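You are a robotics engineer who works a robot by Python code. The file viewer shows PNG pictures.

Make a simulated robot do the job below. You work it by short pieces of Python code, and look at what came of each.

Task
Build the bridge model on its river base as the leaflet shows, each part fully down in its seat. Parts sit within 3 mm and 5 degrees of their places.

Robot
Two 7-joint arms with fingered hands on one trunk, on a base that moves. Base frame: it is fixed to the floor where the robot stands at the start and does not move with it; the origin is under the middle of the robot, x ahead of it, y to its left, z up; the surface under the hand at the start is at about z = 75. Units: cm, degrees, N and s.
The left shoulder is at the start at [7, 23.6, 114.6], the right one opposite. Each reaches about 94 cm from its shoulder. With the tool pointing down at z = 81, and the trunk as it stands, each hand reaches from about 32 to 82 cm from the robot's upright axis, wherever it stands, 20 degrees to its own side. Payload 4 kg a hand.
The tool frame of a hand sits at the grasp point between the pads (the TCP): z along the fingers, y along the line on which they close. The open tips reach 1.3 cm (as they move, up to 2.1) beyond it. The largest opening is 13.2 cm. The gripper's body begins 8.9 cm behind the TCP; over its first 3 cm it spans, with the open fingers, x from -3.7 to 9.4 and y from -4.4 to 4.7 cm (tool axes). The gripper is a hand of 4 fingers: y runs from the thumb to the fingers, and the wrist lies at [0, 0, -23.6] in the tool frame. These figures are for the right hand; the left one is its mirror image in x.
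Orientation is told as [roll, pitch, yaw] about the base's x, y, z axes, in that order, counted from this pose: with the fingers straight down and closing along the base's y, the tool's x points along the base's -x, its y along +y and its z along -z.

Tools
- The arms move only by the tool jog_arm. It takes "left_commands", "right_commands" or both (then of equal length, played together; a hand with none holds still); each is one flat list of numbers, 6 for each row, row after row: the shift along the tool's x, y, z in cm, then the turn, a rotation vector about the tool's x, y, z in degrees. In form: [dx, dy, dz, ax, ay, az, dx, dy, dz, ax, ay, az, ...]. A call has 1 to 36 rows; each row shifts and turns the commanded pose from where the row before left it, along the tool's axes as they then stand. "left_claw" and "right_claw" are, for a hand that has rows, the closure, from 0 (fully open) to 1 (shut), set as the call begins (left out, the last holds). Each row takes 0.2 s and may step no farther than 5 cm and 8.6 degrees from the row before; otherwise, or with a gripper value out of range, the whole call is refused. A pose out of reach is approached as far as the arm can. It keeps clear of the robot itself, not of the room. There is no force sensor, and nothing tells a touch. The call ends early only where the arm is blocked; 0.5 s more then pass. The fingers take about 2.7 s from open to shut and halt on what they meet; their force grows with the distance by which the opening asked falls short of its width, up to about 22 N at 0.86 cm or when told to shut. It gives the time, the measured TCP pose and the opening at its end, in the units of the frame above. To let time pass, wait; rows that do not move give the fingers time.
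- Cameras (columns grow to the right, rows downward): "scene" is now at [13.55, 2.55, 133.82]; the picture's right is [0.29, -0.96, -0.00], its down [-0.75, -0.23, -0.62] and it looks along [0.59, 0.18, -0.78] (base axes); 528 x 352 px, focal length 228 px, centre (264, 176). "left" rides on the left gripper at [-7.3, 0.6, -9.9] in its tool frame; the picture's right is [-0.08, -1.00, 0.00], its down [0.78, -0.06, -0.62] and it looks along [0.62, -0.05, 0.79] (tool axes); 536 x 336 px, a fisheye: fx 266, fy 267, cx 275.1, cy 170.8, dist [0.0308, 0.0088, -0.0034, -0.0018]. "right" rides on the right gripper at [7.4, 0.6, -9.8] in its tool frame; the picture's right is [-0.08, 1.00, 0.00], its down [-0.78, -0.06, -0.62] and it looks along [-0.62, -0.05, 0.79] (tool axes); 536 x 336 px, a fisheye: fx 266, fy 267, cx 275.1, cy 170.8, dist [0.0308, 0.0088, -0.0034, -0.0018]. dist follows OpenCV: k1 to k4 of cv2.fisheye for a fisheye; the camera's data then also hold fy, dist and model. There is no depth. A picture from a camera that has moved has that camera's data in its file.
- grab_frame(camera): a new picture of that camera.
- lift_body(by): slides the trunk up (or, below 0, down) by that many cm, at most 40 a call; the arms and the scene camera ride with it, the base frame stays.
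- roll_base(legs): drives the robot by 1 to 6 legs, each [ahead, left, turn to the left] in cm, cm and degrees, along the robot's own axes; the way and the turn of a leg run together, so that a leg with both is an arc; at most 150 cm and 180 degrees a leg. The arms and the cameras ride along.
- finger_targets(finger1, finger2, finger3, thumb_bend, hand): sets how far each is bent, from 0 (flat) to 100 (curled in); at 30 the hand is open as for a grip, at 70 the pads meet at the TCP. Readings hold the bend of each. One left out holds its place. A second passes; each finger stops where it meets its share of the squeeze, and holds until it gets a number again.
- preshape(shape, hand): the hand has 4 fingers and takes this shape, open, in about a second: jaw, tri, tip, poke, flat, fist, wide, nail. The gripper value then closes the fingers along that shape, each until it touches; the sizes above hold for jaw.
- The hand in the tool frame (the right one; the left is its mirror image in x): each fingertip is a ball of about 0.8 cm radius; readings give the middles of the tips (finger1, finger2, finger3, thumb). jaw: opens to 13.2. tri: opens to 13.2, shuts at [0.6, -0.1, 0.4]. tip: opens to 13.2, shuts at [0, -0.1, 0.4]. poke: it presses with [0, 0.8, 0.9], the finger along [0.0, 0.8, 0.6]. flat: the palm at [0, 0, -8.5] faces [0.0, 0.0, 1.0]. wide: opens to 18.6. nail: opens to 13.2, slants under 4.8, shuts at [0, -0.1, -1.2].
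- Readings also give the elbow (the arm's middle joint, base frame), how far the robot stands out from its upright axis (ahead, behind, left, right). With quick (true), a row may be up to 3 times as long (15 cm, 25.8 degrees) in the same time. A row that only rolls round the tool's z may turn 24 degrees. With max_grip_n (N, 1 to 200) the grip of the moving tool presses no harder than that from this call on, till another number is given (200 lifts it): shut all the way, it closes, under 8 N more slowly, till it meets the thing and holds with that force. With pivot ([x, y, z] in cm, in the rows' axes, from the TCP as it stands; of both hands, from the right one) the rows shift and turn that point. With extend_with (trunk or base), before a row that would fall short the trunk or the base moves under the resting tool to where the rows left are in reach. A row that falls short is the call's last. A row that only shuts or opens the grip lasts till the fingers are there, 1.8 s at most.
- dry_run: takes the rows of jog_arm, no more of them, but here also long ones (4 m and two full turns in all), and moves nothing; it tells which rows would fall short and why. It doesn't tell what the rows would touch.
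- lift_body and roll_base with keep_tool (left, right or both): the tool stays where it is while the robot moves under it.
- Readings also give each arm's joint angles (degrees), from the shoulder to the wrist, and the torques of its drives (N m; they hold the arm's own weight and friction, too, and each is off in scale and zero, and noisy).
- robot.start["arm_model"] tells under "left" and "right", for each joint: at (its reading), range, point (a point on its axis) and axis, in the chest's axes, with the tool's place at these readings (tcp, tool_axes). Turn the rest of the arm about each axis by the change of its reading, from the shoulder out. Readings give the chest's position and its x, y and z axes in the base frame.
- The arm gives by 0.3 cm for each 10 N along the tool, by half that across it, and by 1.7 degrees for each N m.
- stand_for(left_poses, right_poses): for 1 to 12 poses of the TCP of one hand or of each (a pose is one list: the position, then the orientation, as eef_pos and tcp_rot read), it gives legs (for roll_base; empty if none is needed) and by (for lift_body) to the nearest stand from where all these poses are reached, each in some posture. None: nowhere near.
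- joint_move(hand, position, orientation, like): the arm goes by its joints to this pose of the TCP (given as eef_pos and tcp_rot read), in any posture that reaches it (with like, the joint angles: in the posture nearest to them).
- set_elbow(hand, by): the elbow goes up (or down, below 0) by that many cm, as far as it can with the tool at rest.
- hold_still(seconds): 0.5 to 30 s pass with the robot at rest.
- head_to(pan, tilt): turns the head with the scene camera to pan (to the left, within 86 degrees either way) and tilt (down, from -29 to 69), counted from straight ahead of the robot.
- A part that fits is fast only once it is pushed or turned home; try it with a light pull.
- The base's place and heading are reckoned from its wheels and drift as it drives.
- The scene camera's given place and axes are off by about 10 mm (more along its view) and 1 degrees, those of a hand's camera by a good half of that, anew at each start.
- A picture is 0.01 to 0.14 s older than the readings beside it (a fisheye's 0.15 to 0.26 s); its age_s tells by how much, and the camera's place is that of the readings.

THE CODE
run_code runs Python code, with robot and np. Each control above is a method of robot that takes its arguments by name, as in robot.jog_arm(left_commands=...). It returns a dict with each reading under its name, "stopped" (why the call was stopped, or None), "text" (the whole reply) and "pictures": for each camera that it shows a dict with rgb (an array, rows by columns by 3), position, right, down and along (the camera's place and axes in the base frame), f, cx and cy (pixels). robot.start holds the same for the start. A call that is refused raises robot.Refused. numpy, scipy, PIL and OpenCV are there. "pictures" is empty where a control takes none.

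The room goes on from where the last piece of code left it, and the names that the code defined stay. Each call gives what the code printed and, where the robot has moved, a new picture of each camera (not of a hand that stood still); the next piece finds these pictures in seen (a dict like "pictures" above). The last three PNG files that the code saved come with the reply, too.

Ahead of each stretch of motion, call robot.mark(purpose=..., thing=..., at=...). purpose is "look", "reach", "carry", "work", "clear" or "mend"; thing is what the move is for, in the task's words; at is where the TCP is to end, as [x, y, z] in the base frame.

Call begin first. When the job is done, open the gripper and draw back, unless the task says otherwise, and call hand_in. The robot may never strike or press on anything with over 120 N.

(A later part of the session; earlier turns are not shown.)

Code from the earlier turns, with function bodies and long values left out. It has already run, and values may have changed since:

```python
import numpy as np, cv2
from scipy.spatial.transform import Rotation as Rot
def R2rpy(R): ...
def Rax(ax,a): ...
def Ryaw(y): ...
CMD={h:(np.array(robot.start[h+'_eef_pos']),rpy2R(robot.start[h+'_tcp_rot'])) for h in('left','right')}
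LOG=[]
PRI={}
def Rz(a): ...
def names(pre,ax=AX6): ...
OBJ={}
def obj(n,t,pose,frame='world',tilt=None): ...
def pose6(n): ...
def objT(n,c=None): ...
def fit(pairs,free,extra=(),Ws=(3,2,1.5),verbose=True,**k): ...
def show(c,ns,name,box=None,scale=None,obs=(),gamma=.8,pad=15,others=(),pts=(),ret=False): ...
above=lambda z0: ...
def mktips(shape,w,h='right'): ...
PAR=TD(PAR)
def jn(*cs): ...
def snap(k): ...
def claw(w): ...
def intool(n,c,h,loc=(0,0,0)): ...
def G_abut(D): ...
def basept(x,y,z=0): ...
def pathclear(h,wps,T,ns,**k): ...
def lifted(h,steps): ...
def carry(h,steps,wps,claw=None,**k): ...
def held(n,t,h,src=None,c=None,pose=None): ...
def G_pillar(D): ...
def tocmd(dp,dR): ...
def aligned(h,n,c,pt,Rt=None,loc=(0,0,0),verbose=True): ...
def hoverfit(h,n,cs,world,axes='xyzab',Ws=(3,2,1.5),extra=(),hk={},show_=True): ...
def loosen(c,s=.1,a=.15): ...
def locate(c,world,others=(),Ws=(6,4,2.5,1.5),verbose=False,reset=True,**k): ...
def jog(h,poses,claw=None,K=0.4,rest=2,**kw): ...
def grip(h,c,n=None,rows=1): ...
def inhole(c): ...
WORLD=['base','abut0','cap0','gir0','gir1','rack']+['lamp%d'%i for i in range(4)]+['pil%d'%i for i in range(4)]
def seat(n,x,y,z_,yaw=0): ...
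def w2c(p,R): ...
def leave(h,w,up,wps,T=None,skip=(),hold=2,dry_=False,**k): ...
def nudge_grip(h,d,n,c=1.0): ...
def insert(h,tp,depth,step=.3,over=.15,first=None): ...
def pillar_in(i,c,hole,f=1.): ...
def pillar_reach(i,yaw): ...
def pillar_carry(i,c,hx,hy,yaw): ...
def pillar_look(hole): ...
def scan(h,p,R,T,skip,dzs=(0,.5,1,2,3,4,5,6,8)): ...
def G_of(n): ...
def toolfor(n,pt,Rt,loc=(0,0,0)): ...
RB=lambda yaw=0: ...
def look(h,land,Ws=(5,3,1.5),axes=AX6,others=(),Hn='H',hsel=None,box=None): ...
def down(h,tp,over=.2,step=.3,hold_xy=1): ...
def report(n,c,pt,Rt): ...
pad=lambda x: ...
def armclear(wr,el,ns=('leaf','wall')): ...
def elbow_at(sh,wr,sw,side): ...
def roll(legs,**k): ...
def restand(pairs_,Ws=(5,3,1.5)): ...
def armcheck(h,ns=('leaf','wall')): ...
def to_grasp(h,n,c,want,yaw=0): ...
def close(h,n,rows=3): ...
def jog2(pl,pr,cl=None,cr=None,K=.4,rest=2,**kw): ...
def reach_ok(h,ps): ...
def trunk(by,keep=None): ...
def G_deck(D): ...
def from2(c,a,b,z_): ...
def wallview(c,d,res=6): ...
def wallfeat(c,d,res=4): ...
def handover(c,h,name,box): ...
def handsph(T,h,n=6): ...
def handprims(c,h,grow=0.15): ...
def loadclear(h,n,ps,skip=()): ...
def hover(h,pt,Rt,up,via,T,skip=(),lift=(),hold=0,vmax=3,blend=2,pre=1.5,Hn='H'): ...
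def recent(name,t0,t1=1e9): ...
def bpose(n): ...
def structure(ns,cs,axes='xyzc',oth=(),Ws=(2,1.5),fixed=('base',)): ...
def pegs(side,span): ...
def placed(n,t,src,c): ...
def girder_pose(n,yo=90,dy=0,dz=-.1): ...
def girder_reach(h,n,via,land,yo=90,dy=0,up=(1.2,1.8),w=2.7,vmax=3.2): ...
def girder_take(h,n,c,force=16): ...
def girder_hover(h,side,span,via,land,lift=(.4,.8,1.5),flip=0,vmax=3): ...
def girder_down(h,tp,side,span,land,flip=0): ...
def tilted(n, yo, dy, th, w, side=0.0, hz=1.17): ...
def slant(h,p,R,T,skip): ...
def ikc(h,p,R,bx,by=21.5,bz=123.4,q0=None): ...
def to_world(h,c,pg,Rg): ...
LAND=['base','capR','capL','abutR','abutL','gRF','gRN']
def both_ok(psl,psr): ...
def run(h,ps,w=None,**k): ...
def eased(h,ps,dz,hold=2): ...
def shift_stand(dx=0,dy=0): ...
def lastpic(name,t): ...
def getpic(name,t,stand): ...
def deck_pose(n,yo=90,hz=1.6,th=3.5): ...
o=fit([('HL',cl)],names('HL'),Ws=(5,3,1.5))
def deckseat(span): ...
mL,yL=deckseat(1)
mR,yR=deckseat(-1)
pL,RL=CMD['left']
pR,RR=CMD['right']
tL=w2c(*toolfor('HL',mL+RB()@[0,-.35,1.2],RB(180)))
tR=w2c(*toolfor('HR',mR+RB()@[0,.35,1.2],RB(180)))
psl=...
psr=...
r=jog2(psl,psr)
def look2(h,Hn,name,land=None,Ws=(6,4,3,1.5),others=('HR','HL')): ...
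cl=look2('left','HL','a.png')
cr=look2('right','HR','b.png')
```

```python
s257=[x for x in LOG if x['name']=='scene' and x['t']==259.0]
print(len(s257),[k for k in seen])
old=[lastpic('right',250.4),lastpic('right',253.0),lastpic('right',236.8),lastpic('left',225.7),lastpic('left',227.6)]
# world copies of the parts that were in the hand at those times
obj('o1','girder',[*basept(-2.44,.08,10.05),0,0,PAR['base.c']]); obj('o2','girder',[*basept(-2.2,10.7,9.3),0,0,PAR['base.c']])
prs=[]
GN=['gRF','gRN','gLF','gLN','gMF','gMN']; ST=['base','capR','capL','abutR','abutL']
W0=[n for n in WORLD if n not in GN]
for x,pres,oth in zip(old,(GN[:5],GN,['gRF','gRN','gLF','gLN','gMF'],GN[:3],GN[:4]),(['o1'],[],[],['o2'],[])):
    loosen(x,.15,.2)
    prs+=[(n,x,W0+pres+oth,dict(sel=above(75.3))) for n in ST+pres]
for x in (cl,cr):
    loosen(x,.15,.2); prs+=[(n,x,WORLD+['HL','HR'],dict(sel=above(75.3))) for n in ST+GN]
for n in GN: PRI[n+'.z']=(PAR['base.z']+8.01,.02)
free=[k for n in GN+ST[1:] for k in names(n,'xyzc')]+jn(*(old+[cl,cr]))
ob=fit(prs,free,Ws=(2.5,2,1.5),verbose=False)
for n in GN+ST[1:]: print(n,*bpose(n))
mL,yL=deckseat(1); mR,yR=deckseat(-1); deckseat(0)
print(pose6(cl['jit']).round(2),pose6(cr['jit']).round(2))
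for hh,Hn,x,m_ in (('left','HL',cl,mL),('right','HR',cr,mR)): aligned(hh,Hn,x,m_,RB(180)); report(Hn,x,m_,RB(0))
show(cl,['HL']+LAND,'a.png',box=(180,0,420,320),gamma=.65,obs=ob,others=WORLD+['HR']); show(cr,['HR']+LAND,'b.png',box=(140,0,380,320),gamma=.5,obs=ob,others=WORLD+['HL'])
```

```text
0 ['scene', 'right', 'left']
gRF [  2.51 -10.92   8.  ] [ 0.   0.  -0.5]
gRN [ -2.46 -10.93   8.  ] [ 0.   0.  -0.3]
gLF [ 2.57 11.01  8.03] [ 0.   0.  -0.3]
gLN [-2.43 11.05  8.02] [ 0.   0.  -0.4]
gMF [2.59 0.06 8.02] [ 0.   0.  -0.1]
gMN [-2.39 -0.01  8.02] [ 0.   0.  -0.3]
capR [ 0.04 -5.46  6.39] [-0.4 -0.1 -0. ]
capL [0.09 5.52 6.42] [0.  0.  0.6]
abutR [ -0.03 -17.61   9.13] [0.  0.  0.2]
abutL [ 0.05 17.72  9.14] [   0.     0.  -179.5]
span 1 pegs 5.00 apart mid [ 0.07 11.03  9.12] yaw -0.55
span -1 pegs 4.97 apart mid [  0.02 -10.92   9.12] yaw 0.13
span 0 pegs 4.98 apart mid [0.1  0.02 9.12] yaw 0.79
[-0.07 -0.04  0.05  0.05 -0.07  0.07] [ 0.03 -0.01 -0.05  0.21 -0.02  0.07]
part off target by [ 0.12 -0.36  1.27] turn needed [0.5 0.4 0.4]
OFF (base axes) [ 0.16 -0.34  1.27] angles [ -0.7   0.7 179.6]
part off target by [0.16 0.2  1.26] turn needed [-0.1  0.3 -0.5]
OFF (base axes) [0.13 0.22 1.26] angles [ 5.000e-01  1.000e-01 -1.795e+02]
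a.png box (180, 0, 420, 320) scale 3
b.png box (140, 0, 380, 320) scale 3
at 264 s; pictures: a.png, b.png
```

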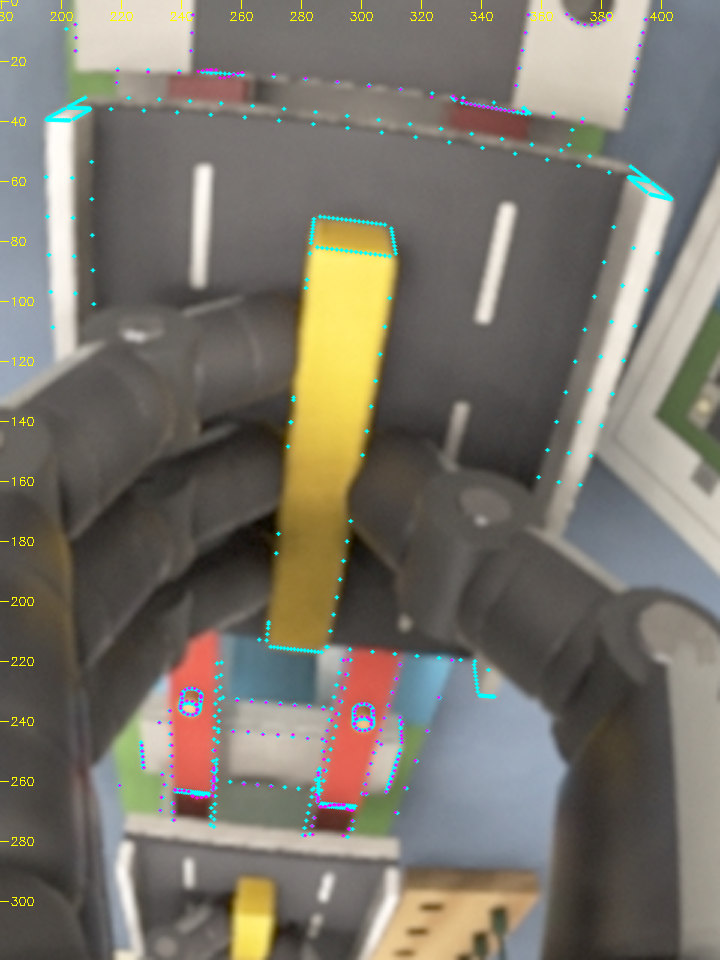

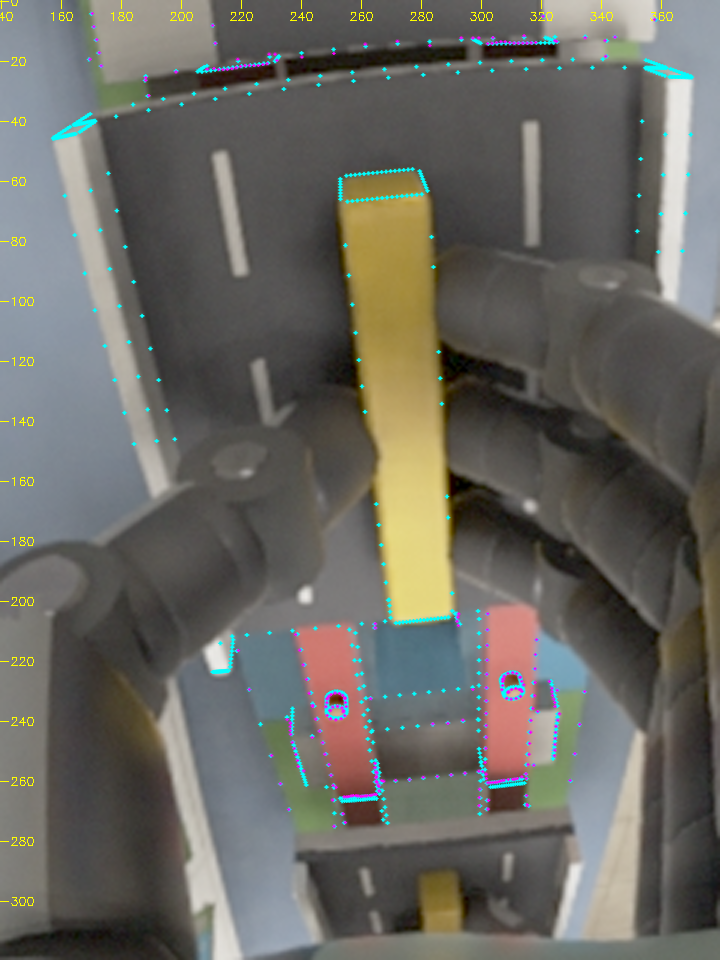

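```python
mL=basept(.07,11.03,9.12); mR=basept(.02,-10.95,9.12)
tpl=aligned('left','HL',cl,mL,RB(179.8)); tpr=aligned('right','HR',cr,mR,RB(180.15))
def downpath(h,tp,first=.4,over=.18,n=4):
    p,R=CMD[h]; z0=p[2]; z1=tp[0][2]-over
    ps=[(np.r_[(tp[0][:2]+p[:2])/2,z0-first*.6],tp[1])]+[(np.r_[tp[0][:2],z0-first],tp[1])]*2
    return ps+[(np.r_[tp[0][:2],z0-first+(z1-z0+first)*(k+1)/n],tp[1]) for k in range(n)]
robot.mark(purpose='work',thing='deck',at=list(np.round(tpr[0],1)))
r=jog2(downpath('left',tpl),downpath('right',tpr),K=0)
def look3(h,Hn,name,pt,yaw=180,oth=('HL','HR'),box=(0,0,536,336)):
    c=snap(h); o2=fit([(Hn,c,[])],names(Hn),Ws=(8,5,3,1.5))
    ob=locate(c,LAND,list(oth)+WORLD,sel=above(75.3))
    q,Q=objT(Hn,c); print(Hn,'OFF (base axes)',np.round(RB().T@(q-pt),2),'angles',np.round(Rot.from_matrix(RB().T@Q@RB(yaw).T@RB()).as_rotvec(degrees=True),1))
    show(c,[Hn]+LAND,name,box=box,scale=3,gamma=.6,obs=ob+o2,others=WORLD+list(oth)); return c
cl=look3('left','HL','a.png',mL); cr=look3('right','HR','b.png',mR)
```

```text
part off target by [ 0.12 -0.36  1.27] turn needed [0.5 0.4 0.2]
part off target by [0.16 0.23 1.26] turn needed [-0.1  0.3 -0.3]
left t=266.0 pos [47.11 33.23 87.34] rot [ 3.8  0.  84. ] err [-0.   -0.13  0.17] [-0.  -0.3  0.2] w 0.79 
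right t=266.0 pos [44.86 11.67 87.4 ] rot [ 3.8  0.1 83.8] err [0.14 0.04 0.25] [ 0.1 -0.1 -0.2] w 0.87 
rms 1.05 n 184
   HL x=0.05(0.00) y=-0.06(0.00) z=-1.65(0.01) a=-4.19(0.13) b=-0.23(0.07) c=90.00(0.05)
locate left [ 0.01  0.17  0.11 -0.06  0.06 -0.01] rms 1.24 [18, 53, 2, 59, 11, 12, 71, 50]
HL OFF (base axes) [-0.06  0.01  0.04] angles [ 0.2 -0.3  0.1]
a.png box (0, 0, 536, 336) scale 3
rms 1.02 n 168
   HR x=-0.07(0.00) y=-0.07(0.00) z=-1.56(0.01) a=-3.60(0.13) b=0.07(0.08) c=90.17(0.04)
locate right [-0.04 -0.01  0.03  0.12 -0.12  0.11] rms 1.12 [12, 46, 29, 15, 13, 5, 1, 68, 62]
HR OFF (base axes) [-0.02  0.13  0.05] angles [-0.   0.   0.2]
b.png box (0, 0, 536, 336) scale 3
at 266 s; pictures: scene, right, left, a.png, b.png
```

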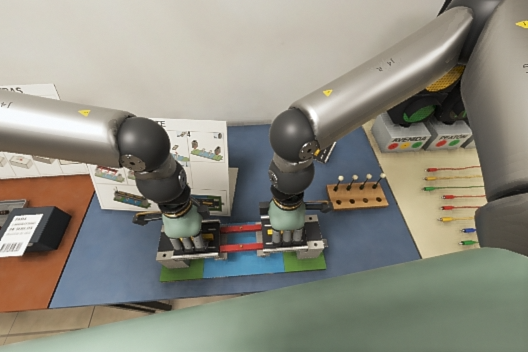

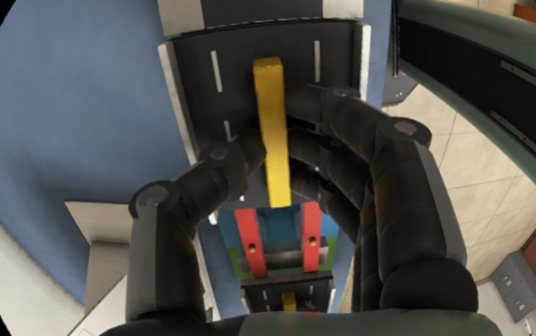

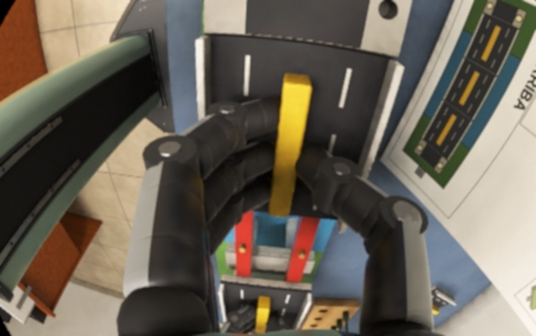

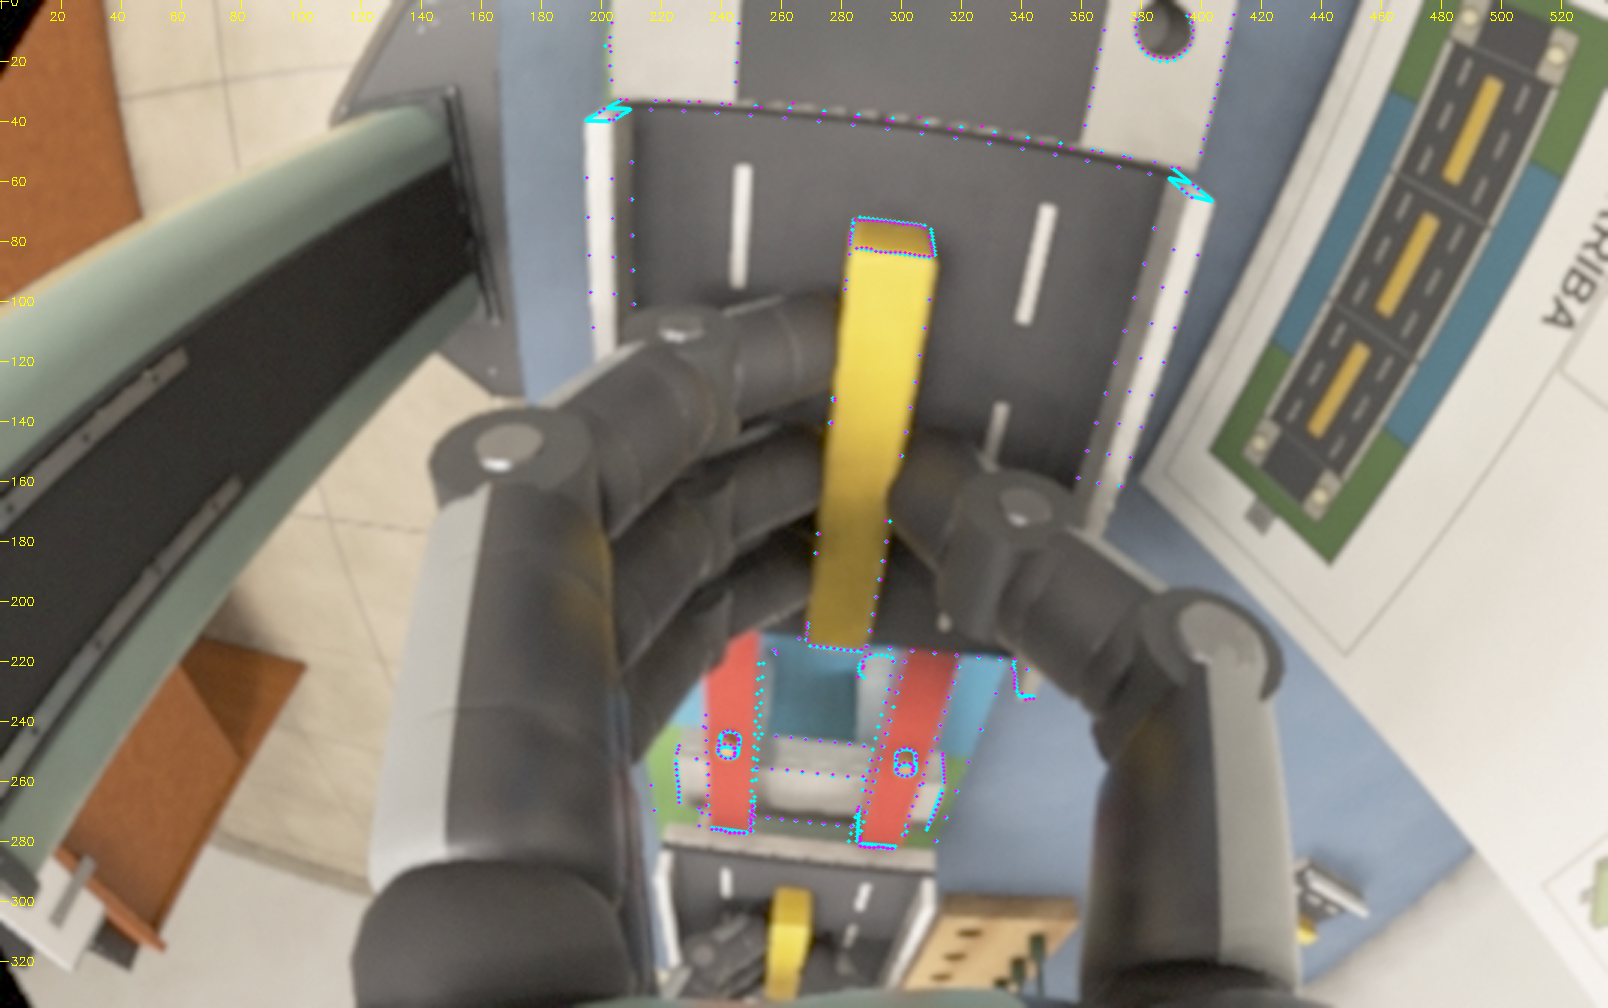

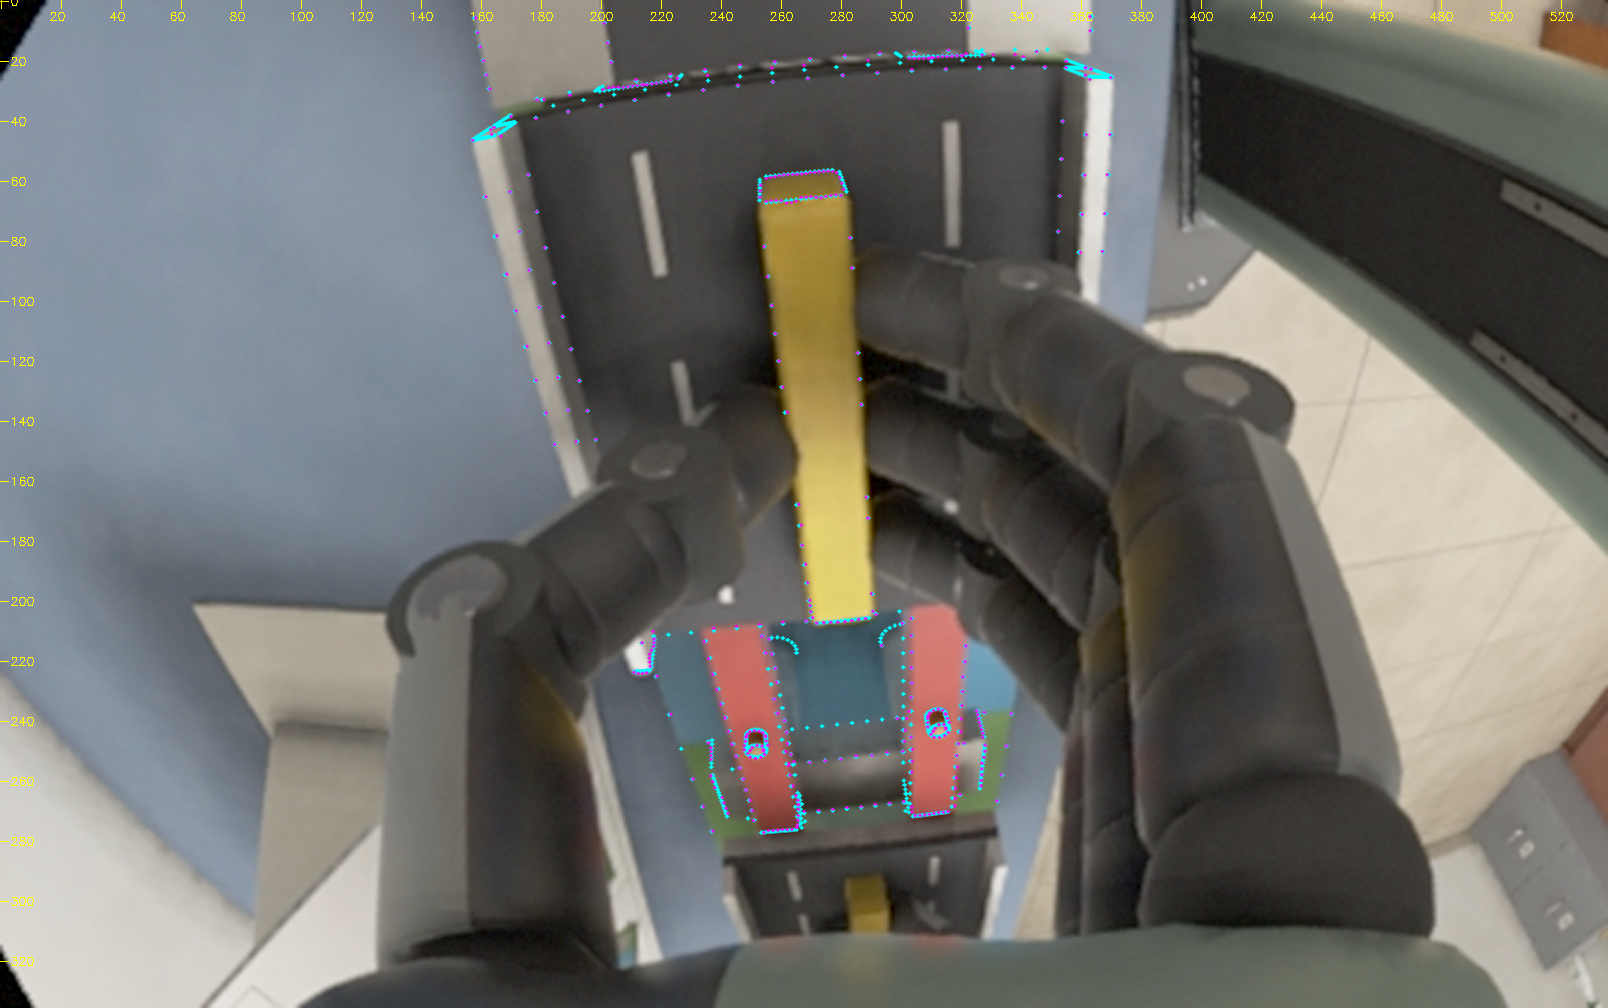

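```python
placed('dL','deck','HL',cl); placed('dR','deck','HR',cr); print(bpose('dL'),bpose('dR'))
pdR,RdR=deck_pose('deck0',90); print(np.round(pdR,2),np.round(R2rpy(RdR),1),scan('right',pdR,RdR,mktips('jaw',2.3),[]))
via=[w2c([48,10,93.5],Ryaw(88)@Rax([1,0,0],-3.5)),w2c([63,-1,91],Ryaw(113)@Rax([1,0,0],-3.5)),w2c(pdR+[-2,1,8],Rz(-3)@RdR)]
psr=eased('right',leave('right',2.3,[1.4,1.8],via+[w2c(pdR+[0,0,3.5],RdR),w2c(pdR,RdR)],mktips('jaw',2.3),vmax=3.2,blend=2,dry_=True),.22)
psl=eased('left',leave('left',2.6,[1.4,1.8],[w2c([49,38,96],Ryaw(86)),w2c([51,62,102],Ryaw(100))],mktips('jaw',2.6,'left'),vmax=3.2,blend=3,dry_=True),.18)
print(both_ok(psl,psr))
```

```text
(array([1.000e-02, 1.104e+01, 9.160e+00]), array([   0. ,    0. , -179.9])) (array([  0.  , -10.82,   9.17]), array([   0. ,    0. , -179.8]))
[ 78.41 -11.03  77.55] [  3.5   0.  140.5] [('deck0', 0.17), ('wall', 8.61), ('rack', 9), ('lamp0', 9)]
21 rows; clearance [('deck0', (0.17, 20)), ('dR', (2.01, 3)), ('gRF', (3.74, 3)), ('gRN', (4.02, 3)), ('abutR', (4.59, 3))]
16 rows; clearance [('dL', (2.13, 3)), ('gLF', (3.72, 3)), ('gLN', (4.04, 3)), ('abutL', (4.59, 3)), ('gMN', (5.51, 3))]
left hand would fall short: row 15, 16 (row 15: joint 3, 5 at its end (1 is at the shoulder); short by 0.9 cm and 0.0 degrees; another posture of the arm reaches the last pose; with extend_with the robot looks for a place from which the rows are in reach)
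left fingertips at the last pose, as now bent (base frame): [[49.4, 64.0, 101.5], [49.8, 61.7, 101.5], [50.2, 59.5, 101.4], [52.2, 62.1, 101.7]]
right fingertips at the last pose, as now bent (base frame): [[79.6, -13.3, 77.1], [77.8, -11.8, 77.1], [76.0, -10.4, 77.1], [79.3, -10.0, 77.2]]
False
at 266 s; pictures: scene
```

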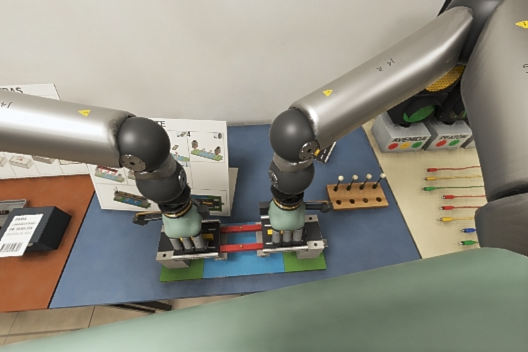

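```python
psl=eased('left',leave('left',2.6,[1.4,1.8],[w2c([49,38,93.5],Ryaw(85)@Rax([1,0,0],-3.5)),w2c([52,61,95],Ryaw(90)@Rax([1,0,0],-3.5))],mktips('jaw',2.6,'left'),vmax=3.2,blend=3,dry_=True),.18)
assert both_ok(psl,psr)
robot.mark(purpose='reach',thing='deck',at=list(np.round(pdR,1)))
r=jog2(psl,psr,2.6,2.3,K=0)
cr=snap('right'); ob=locate(cr,['deck0'],WORLD,sel=above(75.2)); print(intool('deck0',cr,'right'),r['right_fingertips']); show(cr,['deck0'],'a.png',box=(120,0,436,270),obs=ob,gamma=.6)
LAND2=['base','abutR','abutL','dL','dR','gMF','gMN']
s=snap('scene'); ob=locate(s,LAND2,WORLD,sel=above(75.3)); ob=structure(['dL','dR'],[s],axes='xyc',fixed=('base','abutR','abutL','gMF','gMN')); show(s,['dL','dR'],'b.png',box=(150,205,335,285),others=WORLD)
```

```text
15 rows; clearance [('dL', (2.13, 3)), ('gLF', (3.72, 3)), ('gLN', (4.04, 3)), ('abutL', (4.59, 3)), ('gMN', (5.51, 3))]
every row is in reach
left fingertips at the last pose, as now bent (base frame): [[50.7, 63.2, 94.6], [50.7, 60.9, 94.6], [50.8, 58.6, 94.6], [53.2, 60.9, 94.6]]
right fingertips at the last pose, as now bent (base frame): [[79.6, -13.3, 77.1], [77.8, -11.8, 77.1], [76.0, -10.4, 77.1], [79.3, -10.0, 77.2]]
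left t=270.9 pos [51.87 60.86 94.93] rot [ 3.5  0.  90. ] err [-0.06 -0.1  -0.07] [-0.  -0.  -0.1] w 2.6 
right t=270.9 pos [ 78.6  -10.91  77.67] rot [  3.2   0.  140.5] err [0.16 0.12 0.12] [ 0.2 -0.2 -0.1] w 2.27 
locate right [ 0.04 -0.09 -0.1   0.12  0.23 -0.1 ] rms 1.02 [172]
(array([ 0.05,  0.08, -1.67]), array([ -0.2,  -3.3, -89.9])) [[2.27, 1.88, 0.49], [-0.05, 2.05, 0.63], [-2.32, 1.96, 0.53], [-0.03, -2.01, 0.34]]
a.png box (120, 0, 436, 270) scale 3
locate scene [-0.05  0.07 -0.05 -0.01  0.01  0.05] rms 1.05 [43, 97, 116, 69, 121, 65, 68]
dL [ 0.08 11.06  9.16] [  0.    0.  179.8]
dR [  0.08 -10.85   9.17] [  0.   0. 180.]
b.png box (150, 205, 335, 285) scale 7
at 271 s; pictures: scene, right, left, a.png, b.png
```

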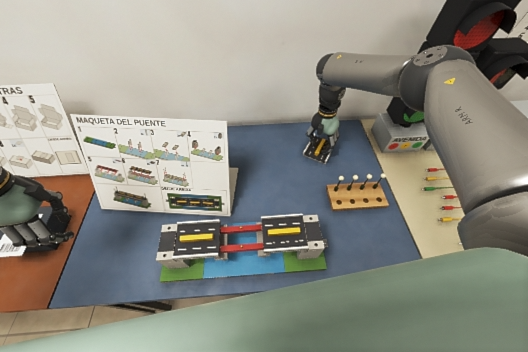

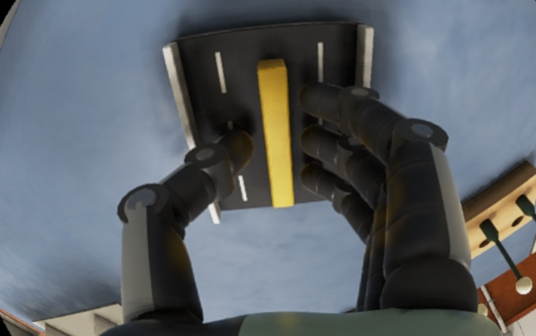

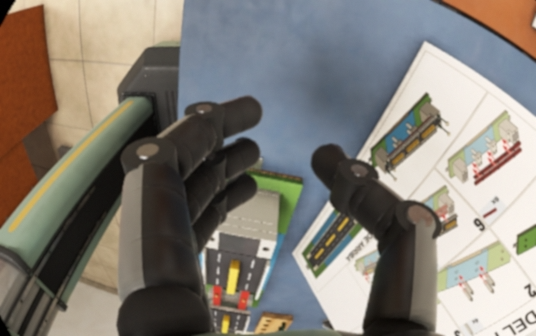

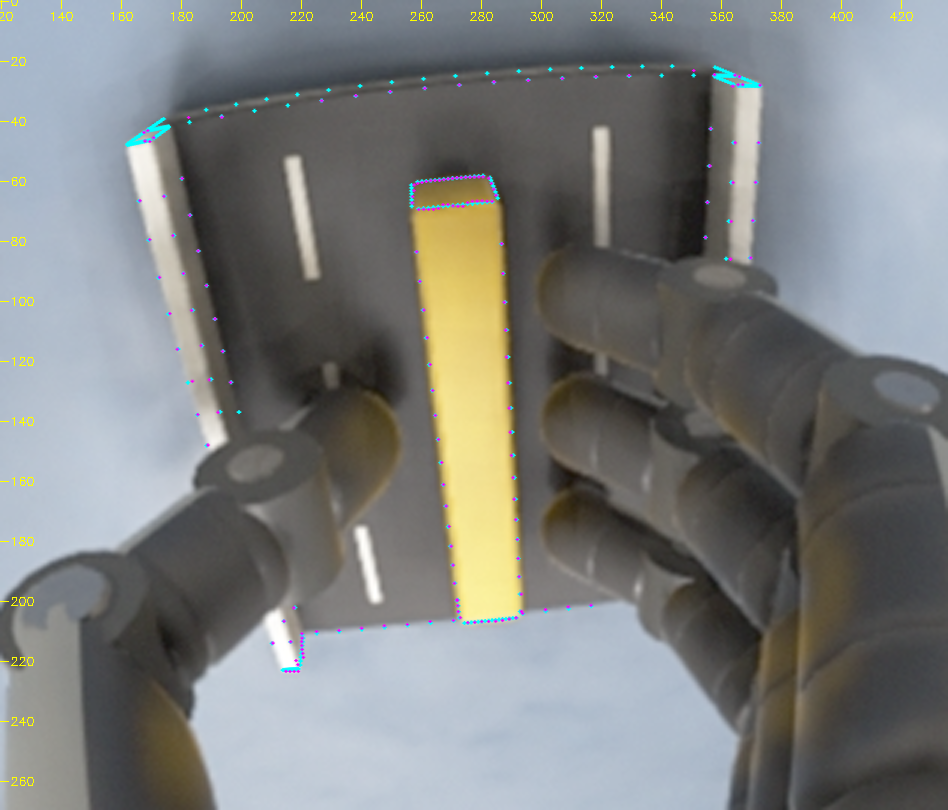

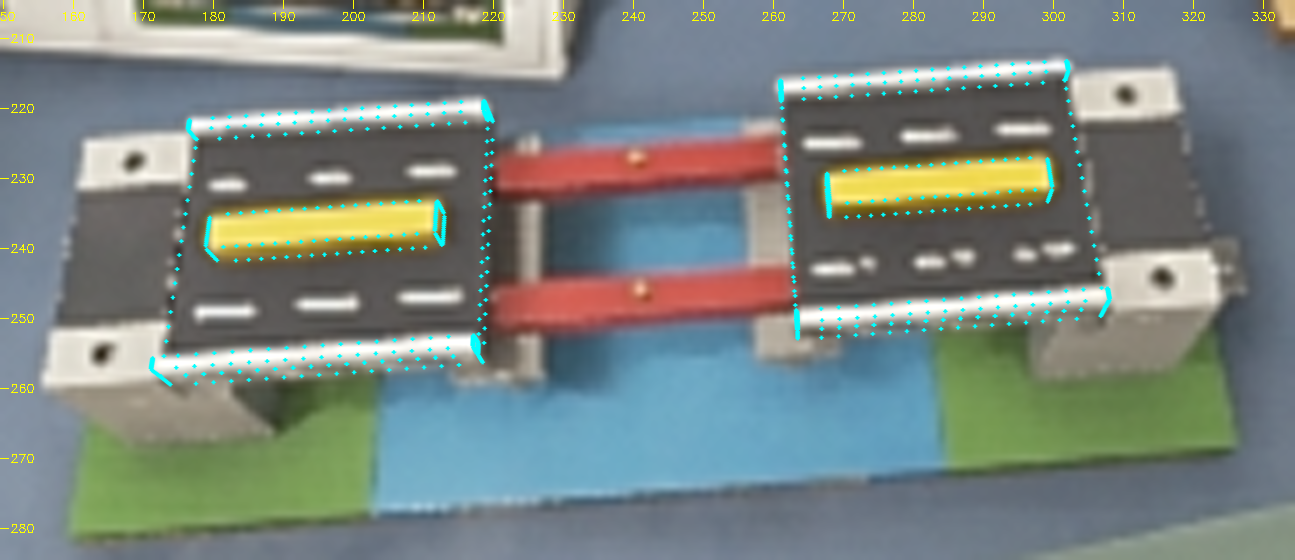

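```python
h='right'; held('HR','deck','right','deck0',cr); r=close(h,20); assert .6<r['right_width']<1.3
c=snap(h); o=fit([('HR',c)],names('HR'),Ws=(5,3,1.5)); WORLD.remove('deck0')
mM=basept(.09,.09,9.14); pR,RR=CMD[h]
robot.mark(purpose='carry',thing='deck',at=list(np.round(mM+[0,0,1.6],1)))
via=[(pR+[-2,2,10],Rz(-5)@RR),w2c([64,3,92],Ryaw(112)@Rax([1,0,0],-3.5)),w2c([50,18,93],Ryaw(87)@Rax([1,0,0],-3.5))]
r=hover(h,mM,RB(0),2.55,via,mktips('jaw',1.1),lift=(.5,.9,1.5),Hn='HR',vmax=2.9,pre=2.2)
cr=snap(h); o2=fit([('HR',cr,[])],names('HR'),Ws=(6,4,3,1.5)); ob=locate(cr,LAND2,['HR']+WORLD,sel=above(75.3)); aligned(h,'HR',cr,mM,RB(0))
show(cr,['HR']+LAND2,'a.png',box=(0,0,536,336),scale=3,gamma=.55,obs=ob+o2,others=WORLD)
s=snap('scene'); ob=locate(s,LAND2,WORLD+['HR'],sel=above(75.3)); show(s,['HR','dL','dR'],'b.png',box=(190,205,300,275),others=WORLD)
```

```text
right t=272.3 pos [ 78.61 -10.99  77.59] rot [3.200e+00 1.000e-01 1.405e+02] err [0.17 0.04 0.04] [ 0.2 -0.3 -0.1] w 0.71 
   tips [[2.27, 1.02, 0.5], [-0.04, 1.07, 0.48], [-2.23, 1.11, 0.54], [0.01, -1.34, 0.24]]
rms 0.97 n 166
   HR x=0.08(0.00) y=0.00(0.00) z=-1.61(0.01) a=-3.27(0.14) b=0.30(0.07) c=-89.79(0.05)
24 rows; clearance [('gMF', (3.41, 23)), ('gMN', (3.62, 23)), ('dR', (4.04, 23)), ('dL', (4.2, 23)), ('gRN', (5.07, 23))]
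load clearance [('dL', (0.52, 19)), ('dR', (0.52, 19)), ('gLF', (2.55, 19)), ('gMF', (2.56, 19))]
right t=278.3 pos [46.11 22.46 89.98] rot [ 3.3 -0.6 83.7] err [0.03 0.04 0.06] [ 0.3 -0.   0. ] w 0.67 
[105.5, 8.3, -108.7, 124.0, -65.9, 6.2, 30.6]
rms 1.16 n 159
   HR x=0.07(0.00) y=-0.06(0.00) z=-1.60(0.01) a=-3.97(0.15) b=0.48(0.08) c=-89.65(0.05)
locate right [ 0.11  0.03 -0.02  0.17  0.04  0.07] rms 0.82 [85, 149, 40]
part off target by [0.19 0.08 2.52] turn needed [-0.1  0.6 -0.3]
a.png box (0, 0, 536, 336) scale 3
locate scene [ 0.02  0.05  0.01 -0.02  0.09  0.07] rms 1.13 [39, 97, 119, 65, 122, 9]
b.png box (190, 205, 300, 275) scale 10
at 278 s; pictures: scene, right, a.png, b.png
```

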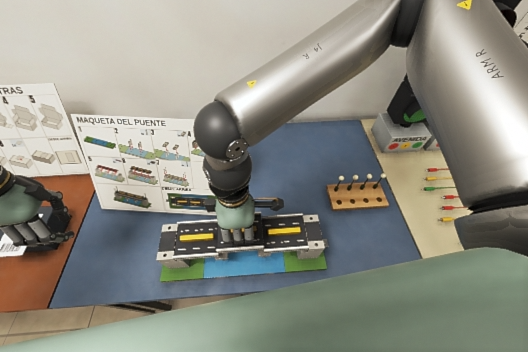

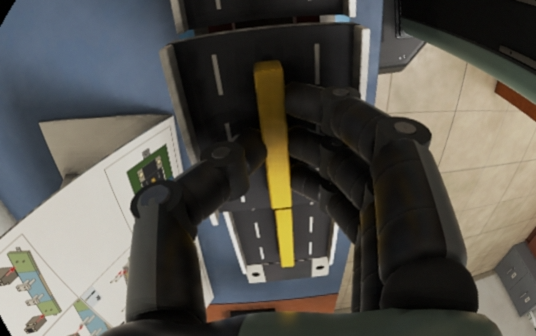

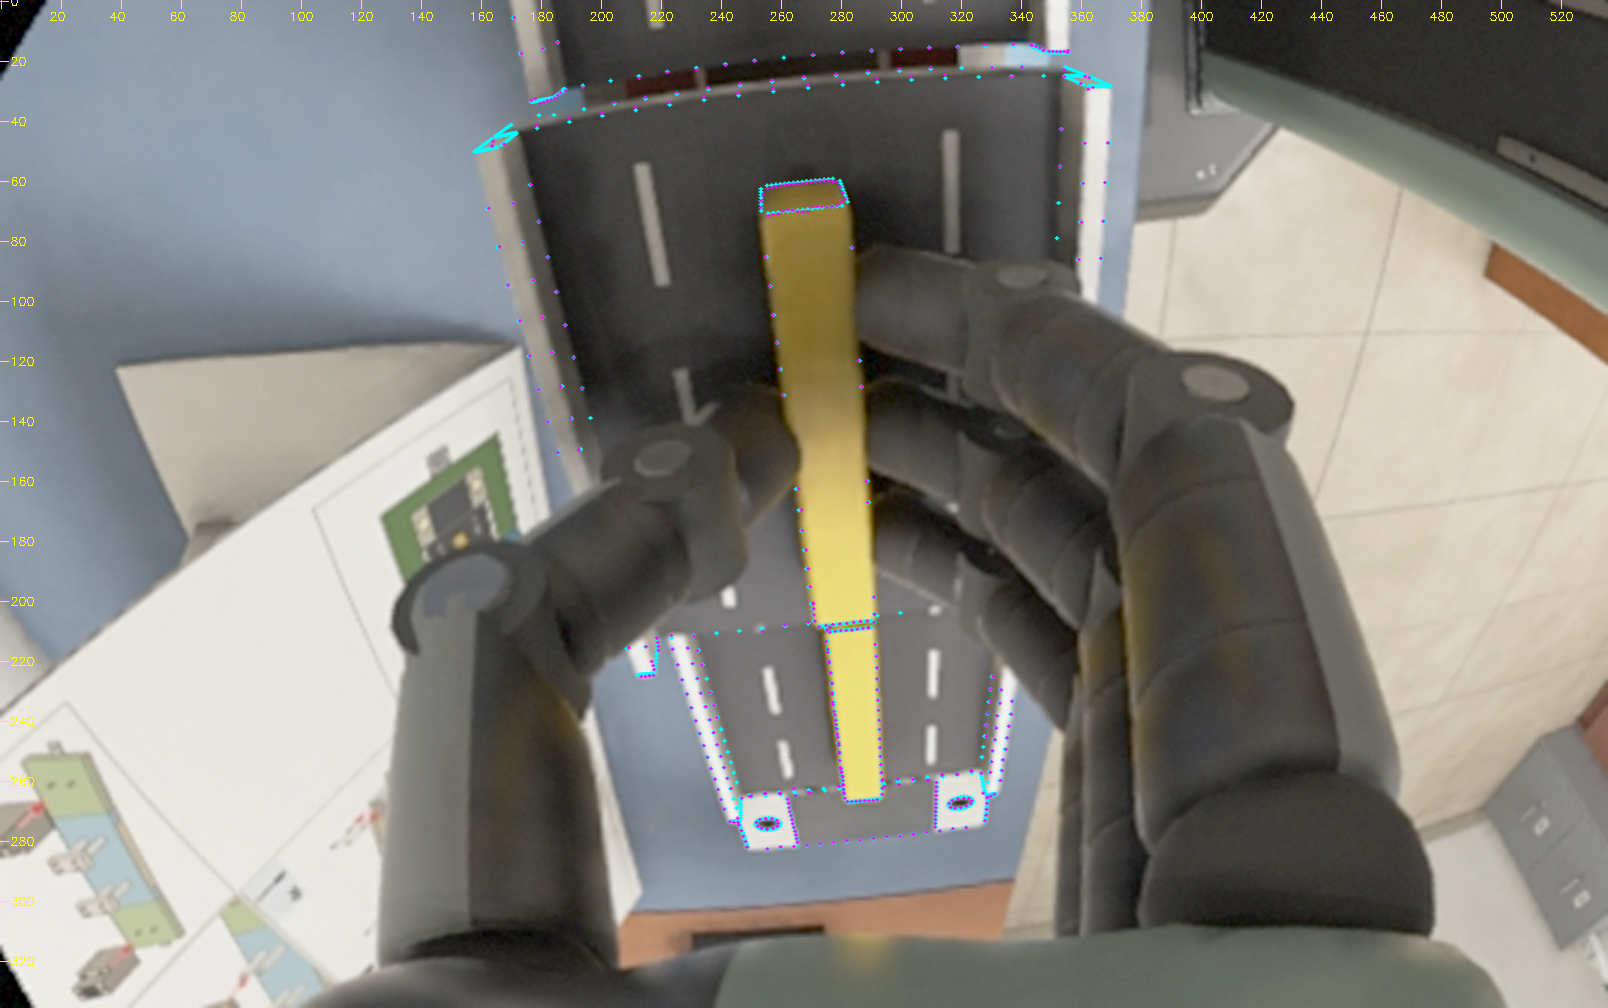

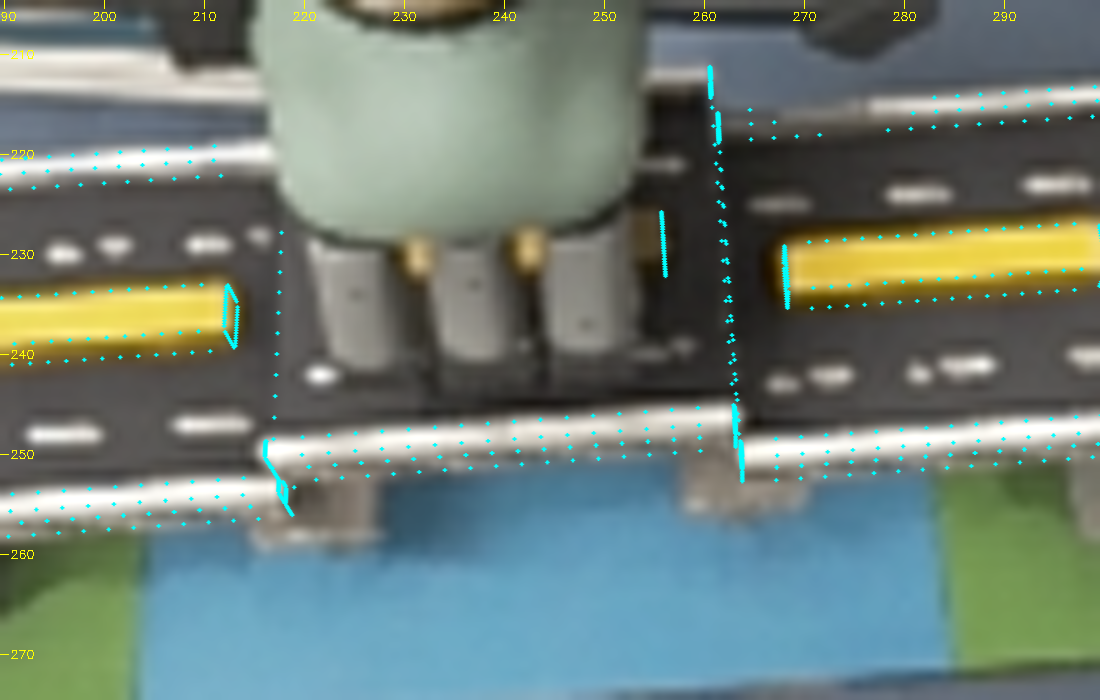

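```python
s0=lastpic('scene',270.9)
prs=[(n,x,WORLD+(['HR'] if x is not s0 else []),dict(sel=above(75.3))) for x in (cr,s,s0) for n in ('dL','dR','abutL','abutR','base')]
ob=fit(prs,names('dL','xyc')+names('dR','xyc')+jn(cr,s,s0),Ws=(2,1.5),verbose=False); print(bpose('dL'),bpose('dR')); report('HR',cr,basept(0,0,9.12),RB(0))
ym=(bpose('dL')[0][1]+bpose('dR')[0][1])/2; print('gap',bpose('dL')[0][1]-bpose('dR')[0][1]-10.83,'mid',ym)
mM=basept(.09,ym-.01,9.14); tp=aligned(h,'HR',cr,mM,RB(0))
robot.mark(purpose='work',thing='deck',at=list(np.round(tp[0],1)))
z0=CMD[h][0][2]; ps=[(np.r_[tp[0][:2],z0-d],tp[1]) for d in (.05,.1,.3,.6,.9)]
r=jog(h,ps,K=0)
cr=snap(h); o2=fit([('HR',cr,WORLD)],names('HR'),Ws=(6,4,3,1.5)); ob=locate(cr,LAND2,['HR']+WORLD,sel=above(75.3)); report('HR',cr,mM,RB(0))
show(cr,['HR']+LAND2,'a.png',box=(140,0,400,320),gamma=.55,obs=ob+o2,others=WORLD); print(r['right_joint torques'])
```

```text
(array([ 0.06, 11.07,  9.16]), array([  0. ,   0. , 179.9])) (array([  0.08, -10.87,   9.17]), array([   0. ,    0. , -179.7]))
OFF (base axes) [0.24 0.17 2.55] angles [ 0.2 -0.7  0.3]
gap 11.109999999999998 mid 0.10000000000000053
part off target by [0.16 0.06 2.53] turn needed [-0.1  0.7 -0.3]
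right t=279.8 pos [46.11 22.48 89.1 ] rot [ 3.7  0.4 83.6] err [0.16 0.11 0.05] [-0.6 -0.2  0.2] w 0.73 
rms 1.06 n 168
   HR x=0.02(0.00) y=-0.07(0.00) z=-1.62(0.01) a=-3.47(0.13) b=4.08(0.07) c=-89.63(0.04)
locate right [-0.02 -0.13  0.11  0.14  0.06  0.05] rms 1.00 [86, 167, 28]
OFF (base axes) [ 0.05 -0.15  1.86] angles [-4.3  0.3  0.2]
a.png box (140, 0, 400, 320) scale 3
[18.31, 0.48, 6.61, 0.96, -0.54, 0.18, 0.12]
at 280 s; pictures: scene, right, a.png
```

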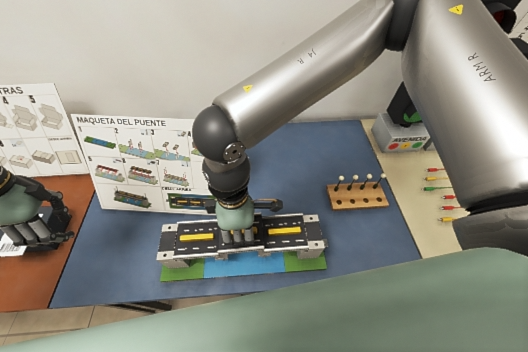

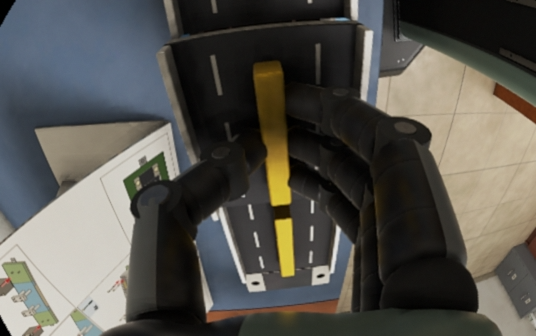

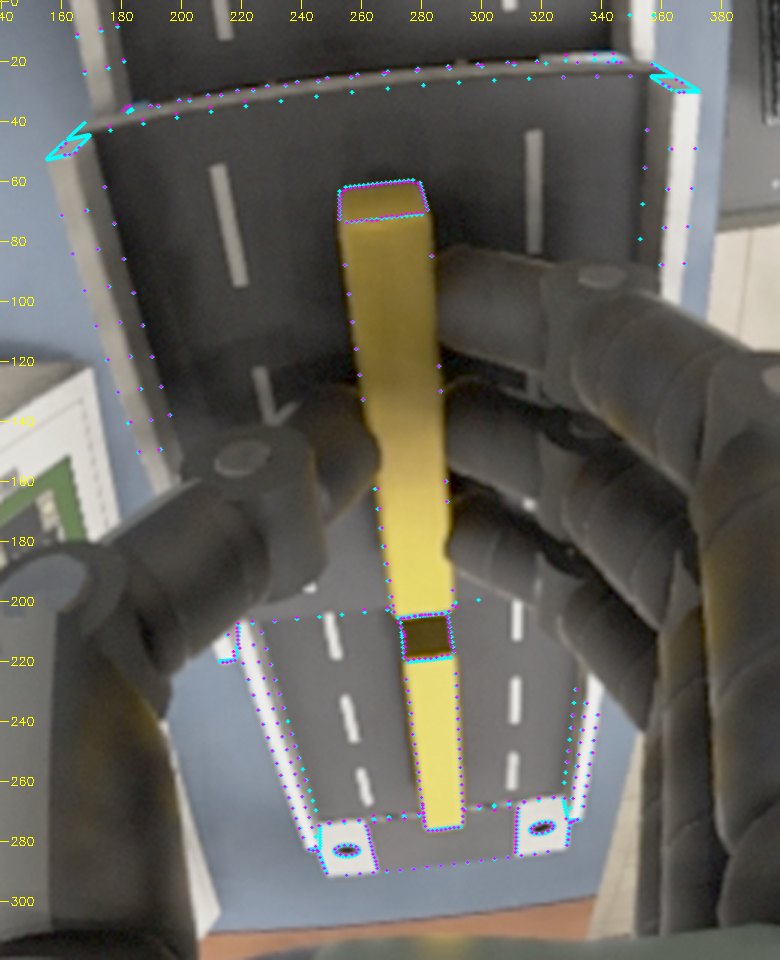

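```python
robot.mark(purpose='mend',thing='deck',at=list(np.round(tp[0],1)))
p,R=CMD[h]; d=RB()@[0,.22,0]
r=jog(h,[(p+d*.5+[0,0,.08],R),(p+d+[0,0,.08],R),(p+d+[0,0,-.05],R)],K=0)
cr=snap(h); o2=fit([('HR',cr,WORLD)],names('HR'),Ws=(6,4,3,1.5)); ob=locate(cr,LAND2,['HR']+WORLD,sel=above(75.3)); report('HR',cr,mM,RB(0))
show(cr,['HR']+LAND2,'a.png',box=(140,0,400,320),gamma=.55,obs=ob+o2,others=WORLD); print(r['right_joint torques'])
def ends(c,Hn='HR'):
    q,Q=objT(Hn,c); b=lambda x,y,z_:np.round(RB().T@(q+Q@np.array([x,y,z_])-basept(0,0)),2)
    for sy in(-1,1): print(' end',sy,'bottom corners',b(-4.5,sy*5.415,-1.11),b(4.5,sy*5.415,-1.11))
    for n,sy in(('dR',1),('dL',-1)):
        p_,R_=objT(n); print(' ',n,[np.round(RB().T@(p_+R_@np.array([-x,-sy*5.415,1.])-basept(0,0)),2) for x in(-4.5,4.5)])
ends(cr)
```

```text
right t=281.0 pos [46.06 22.58 89.15] rot [ 3.8  0.5 83.6] err [ 0.09 -0.01  0.15] [-0.7 -0.1  0.2] w 0.73 
rms 1.01 n 171
   HR x=-0.01(0.00) y=-0.07(0.00) z=-1.62(0.01) a=-3.53(0.12) b=4.86(0.07) c=-89.69(0.04)
locate right [-0.   -0.1   0.02  0.05 -0.   -0.04] rms 1.05 [86, 171, 39]
OFF (base axes) [ 0.06 -0.01  1.77] angles [-5.3  0.3  0.1]
a.png box (140, 0, 400, 320) scale 3
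[18.89, 0.11, 8.05, 1.31, 0.1, -0.08, 0.14]
 end -1 bottom corners [-4.35 -5.43 10.32] [ 4.65 -5.41 10.28]
 end 1 bottom corners [-4.37  5.36  9.32] [4.63 5.38 9.28]
  dR [array([-4.45, -5.47, 10.17]), array([ 4.55, -5.43, 10.17])]
  dL [array([-4.45,  5.66, 10.16]), array([ 4.55,  5.65, 10.16])]
at 281 s; pictures: scene, a.png
```

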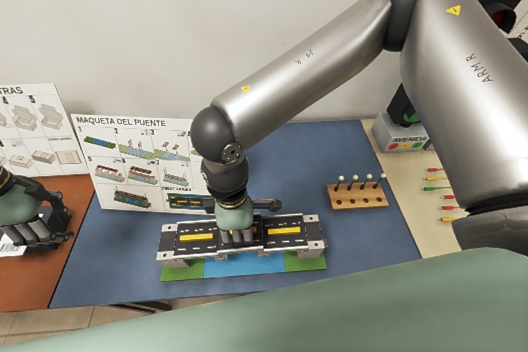

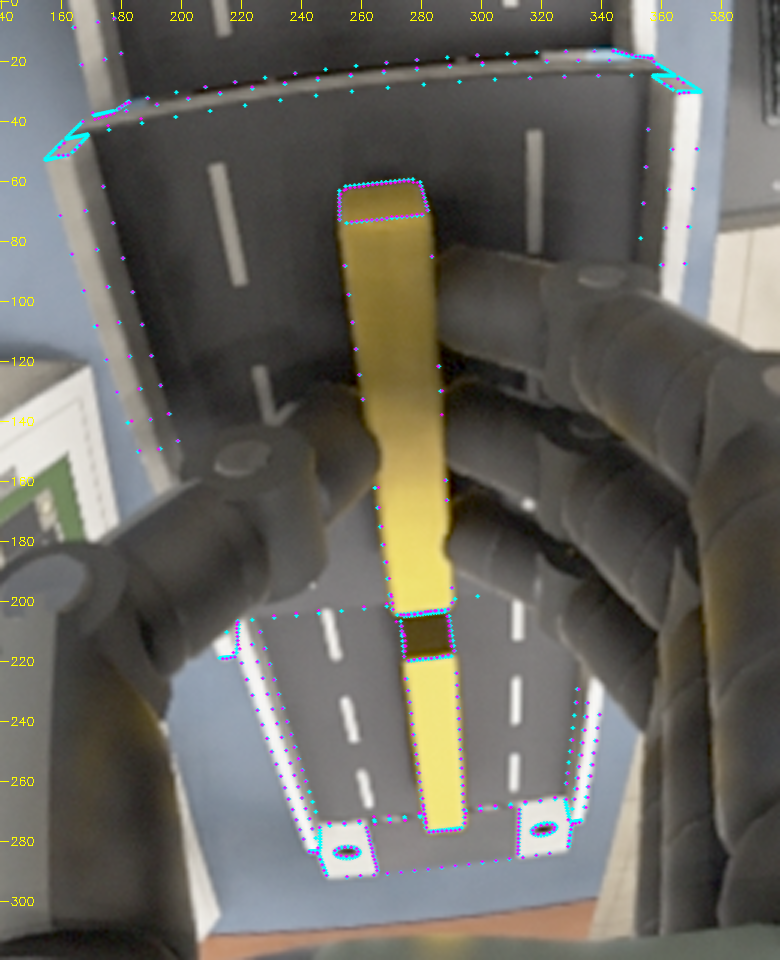

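```python
q,Q=objT('HR',cr); cb=RB().T@(q-basept(0,0)); print(cb)
def tgt(y,z_,pitch,x=.09): return aligned(h,'HR',cr,basept(x,y,z_),RB(0)@Rax([1,0,0],pitch),verbose=False)
ps=[tgt(.16,cb[2]+.1,-5.3),tgt(.22,cb[2]+.12,-5.0),tgt(.21,cb[2]+.1,-4.0),tgt(.19,cb[2]+.02,-2.7),tgt(.16,cb[2]-.1,-1.3),tgt(.13,cb[2]-.25,0)]
r=jog(h,ps,K=0)
cr=snap(h); o2=fit([('HR',cr,WORLD)],names('HR'),Ws=(6,4,3,1.5)); ob=locate(cr,LAND2,['HR']+WORLD,sel=above(75.3)); report('HR',cr,mM,RB(0))
show(cr,['HR']+LAND2,'a.png',box=(140,0,400,320),gamma=.55,obs=ob+o2,others=WORLD); print(r['right_joint torques'],r['right_fingertips']); ends(cr)
```

```text
[ 0.1455486   0.07827479 10.90699015]
right t=282.7 pos [45.93 22.43 88.75] rot [ 3.6 -5.4 83.2] err [ 0.03 -0.07  0.01] [-0.1 -0.1 -0.1] w 0.73 
rms 0.95 n 167
   HR x=0.03(0.00) y=-0.08(0.00) z=-1.62(0.01) a=-3.48(0.13) b=2.87(0.08) c=-89.64(0.05)
locate right [ 0.07 -0.14 -0.07  0.27 -0.05  0.13] rms 1.07 [78, 152, 34]
OFF (base axes) [0.02 0.13 1.32] angles [ 2.8  0.  -0.1]
a.png box (140, 0, 400, 320) scale 3
[19.4, -0.2, 8.22, 1.19, -0.02, 0.18, 0.18] [[2.27, 1.02, 0.5], [0.04, 1.15, 0.6], [-2.23, 1.11, 0.54], [0.01, -1.34, 0.24]]
 end -1 bottom corners [-4.4  -5.13  9.09] [ 4.6  -5.14  9.08]
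 end 1 bottom corners [-4.38  5.69  9.61] [4.62 5.68 9.61]
  dR [array([-4.45, -5.47, 10.17]), array([ 4.55, -5.43, 10.17])]
  dL [array([-4.45,  5.66, 10.16]), array([ 4.55,  5.65, 10.16])]
at 283 s; pictures: scene, right, a.png
```

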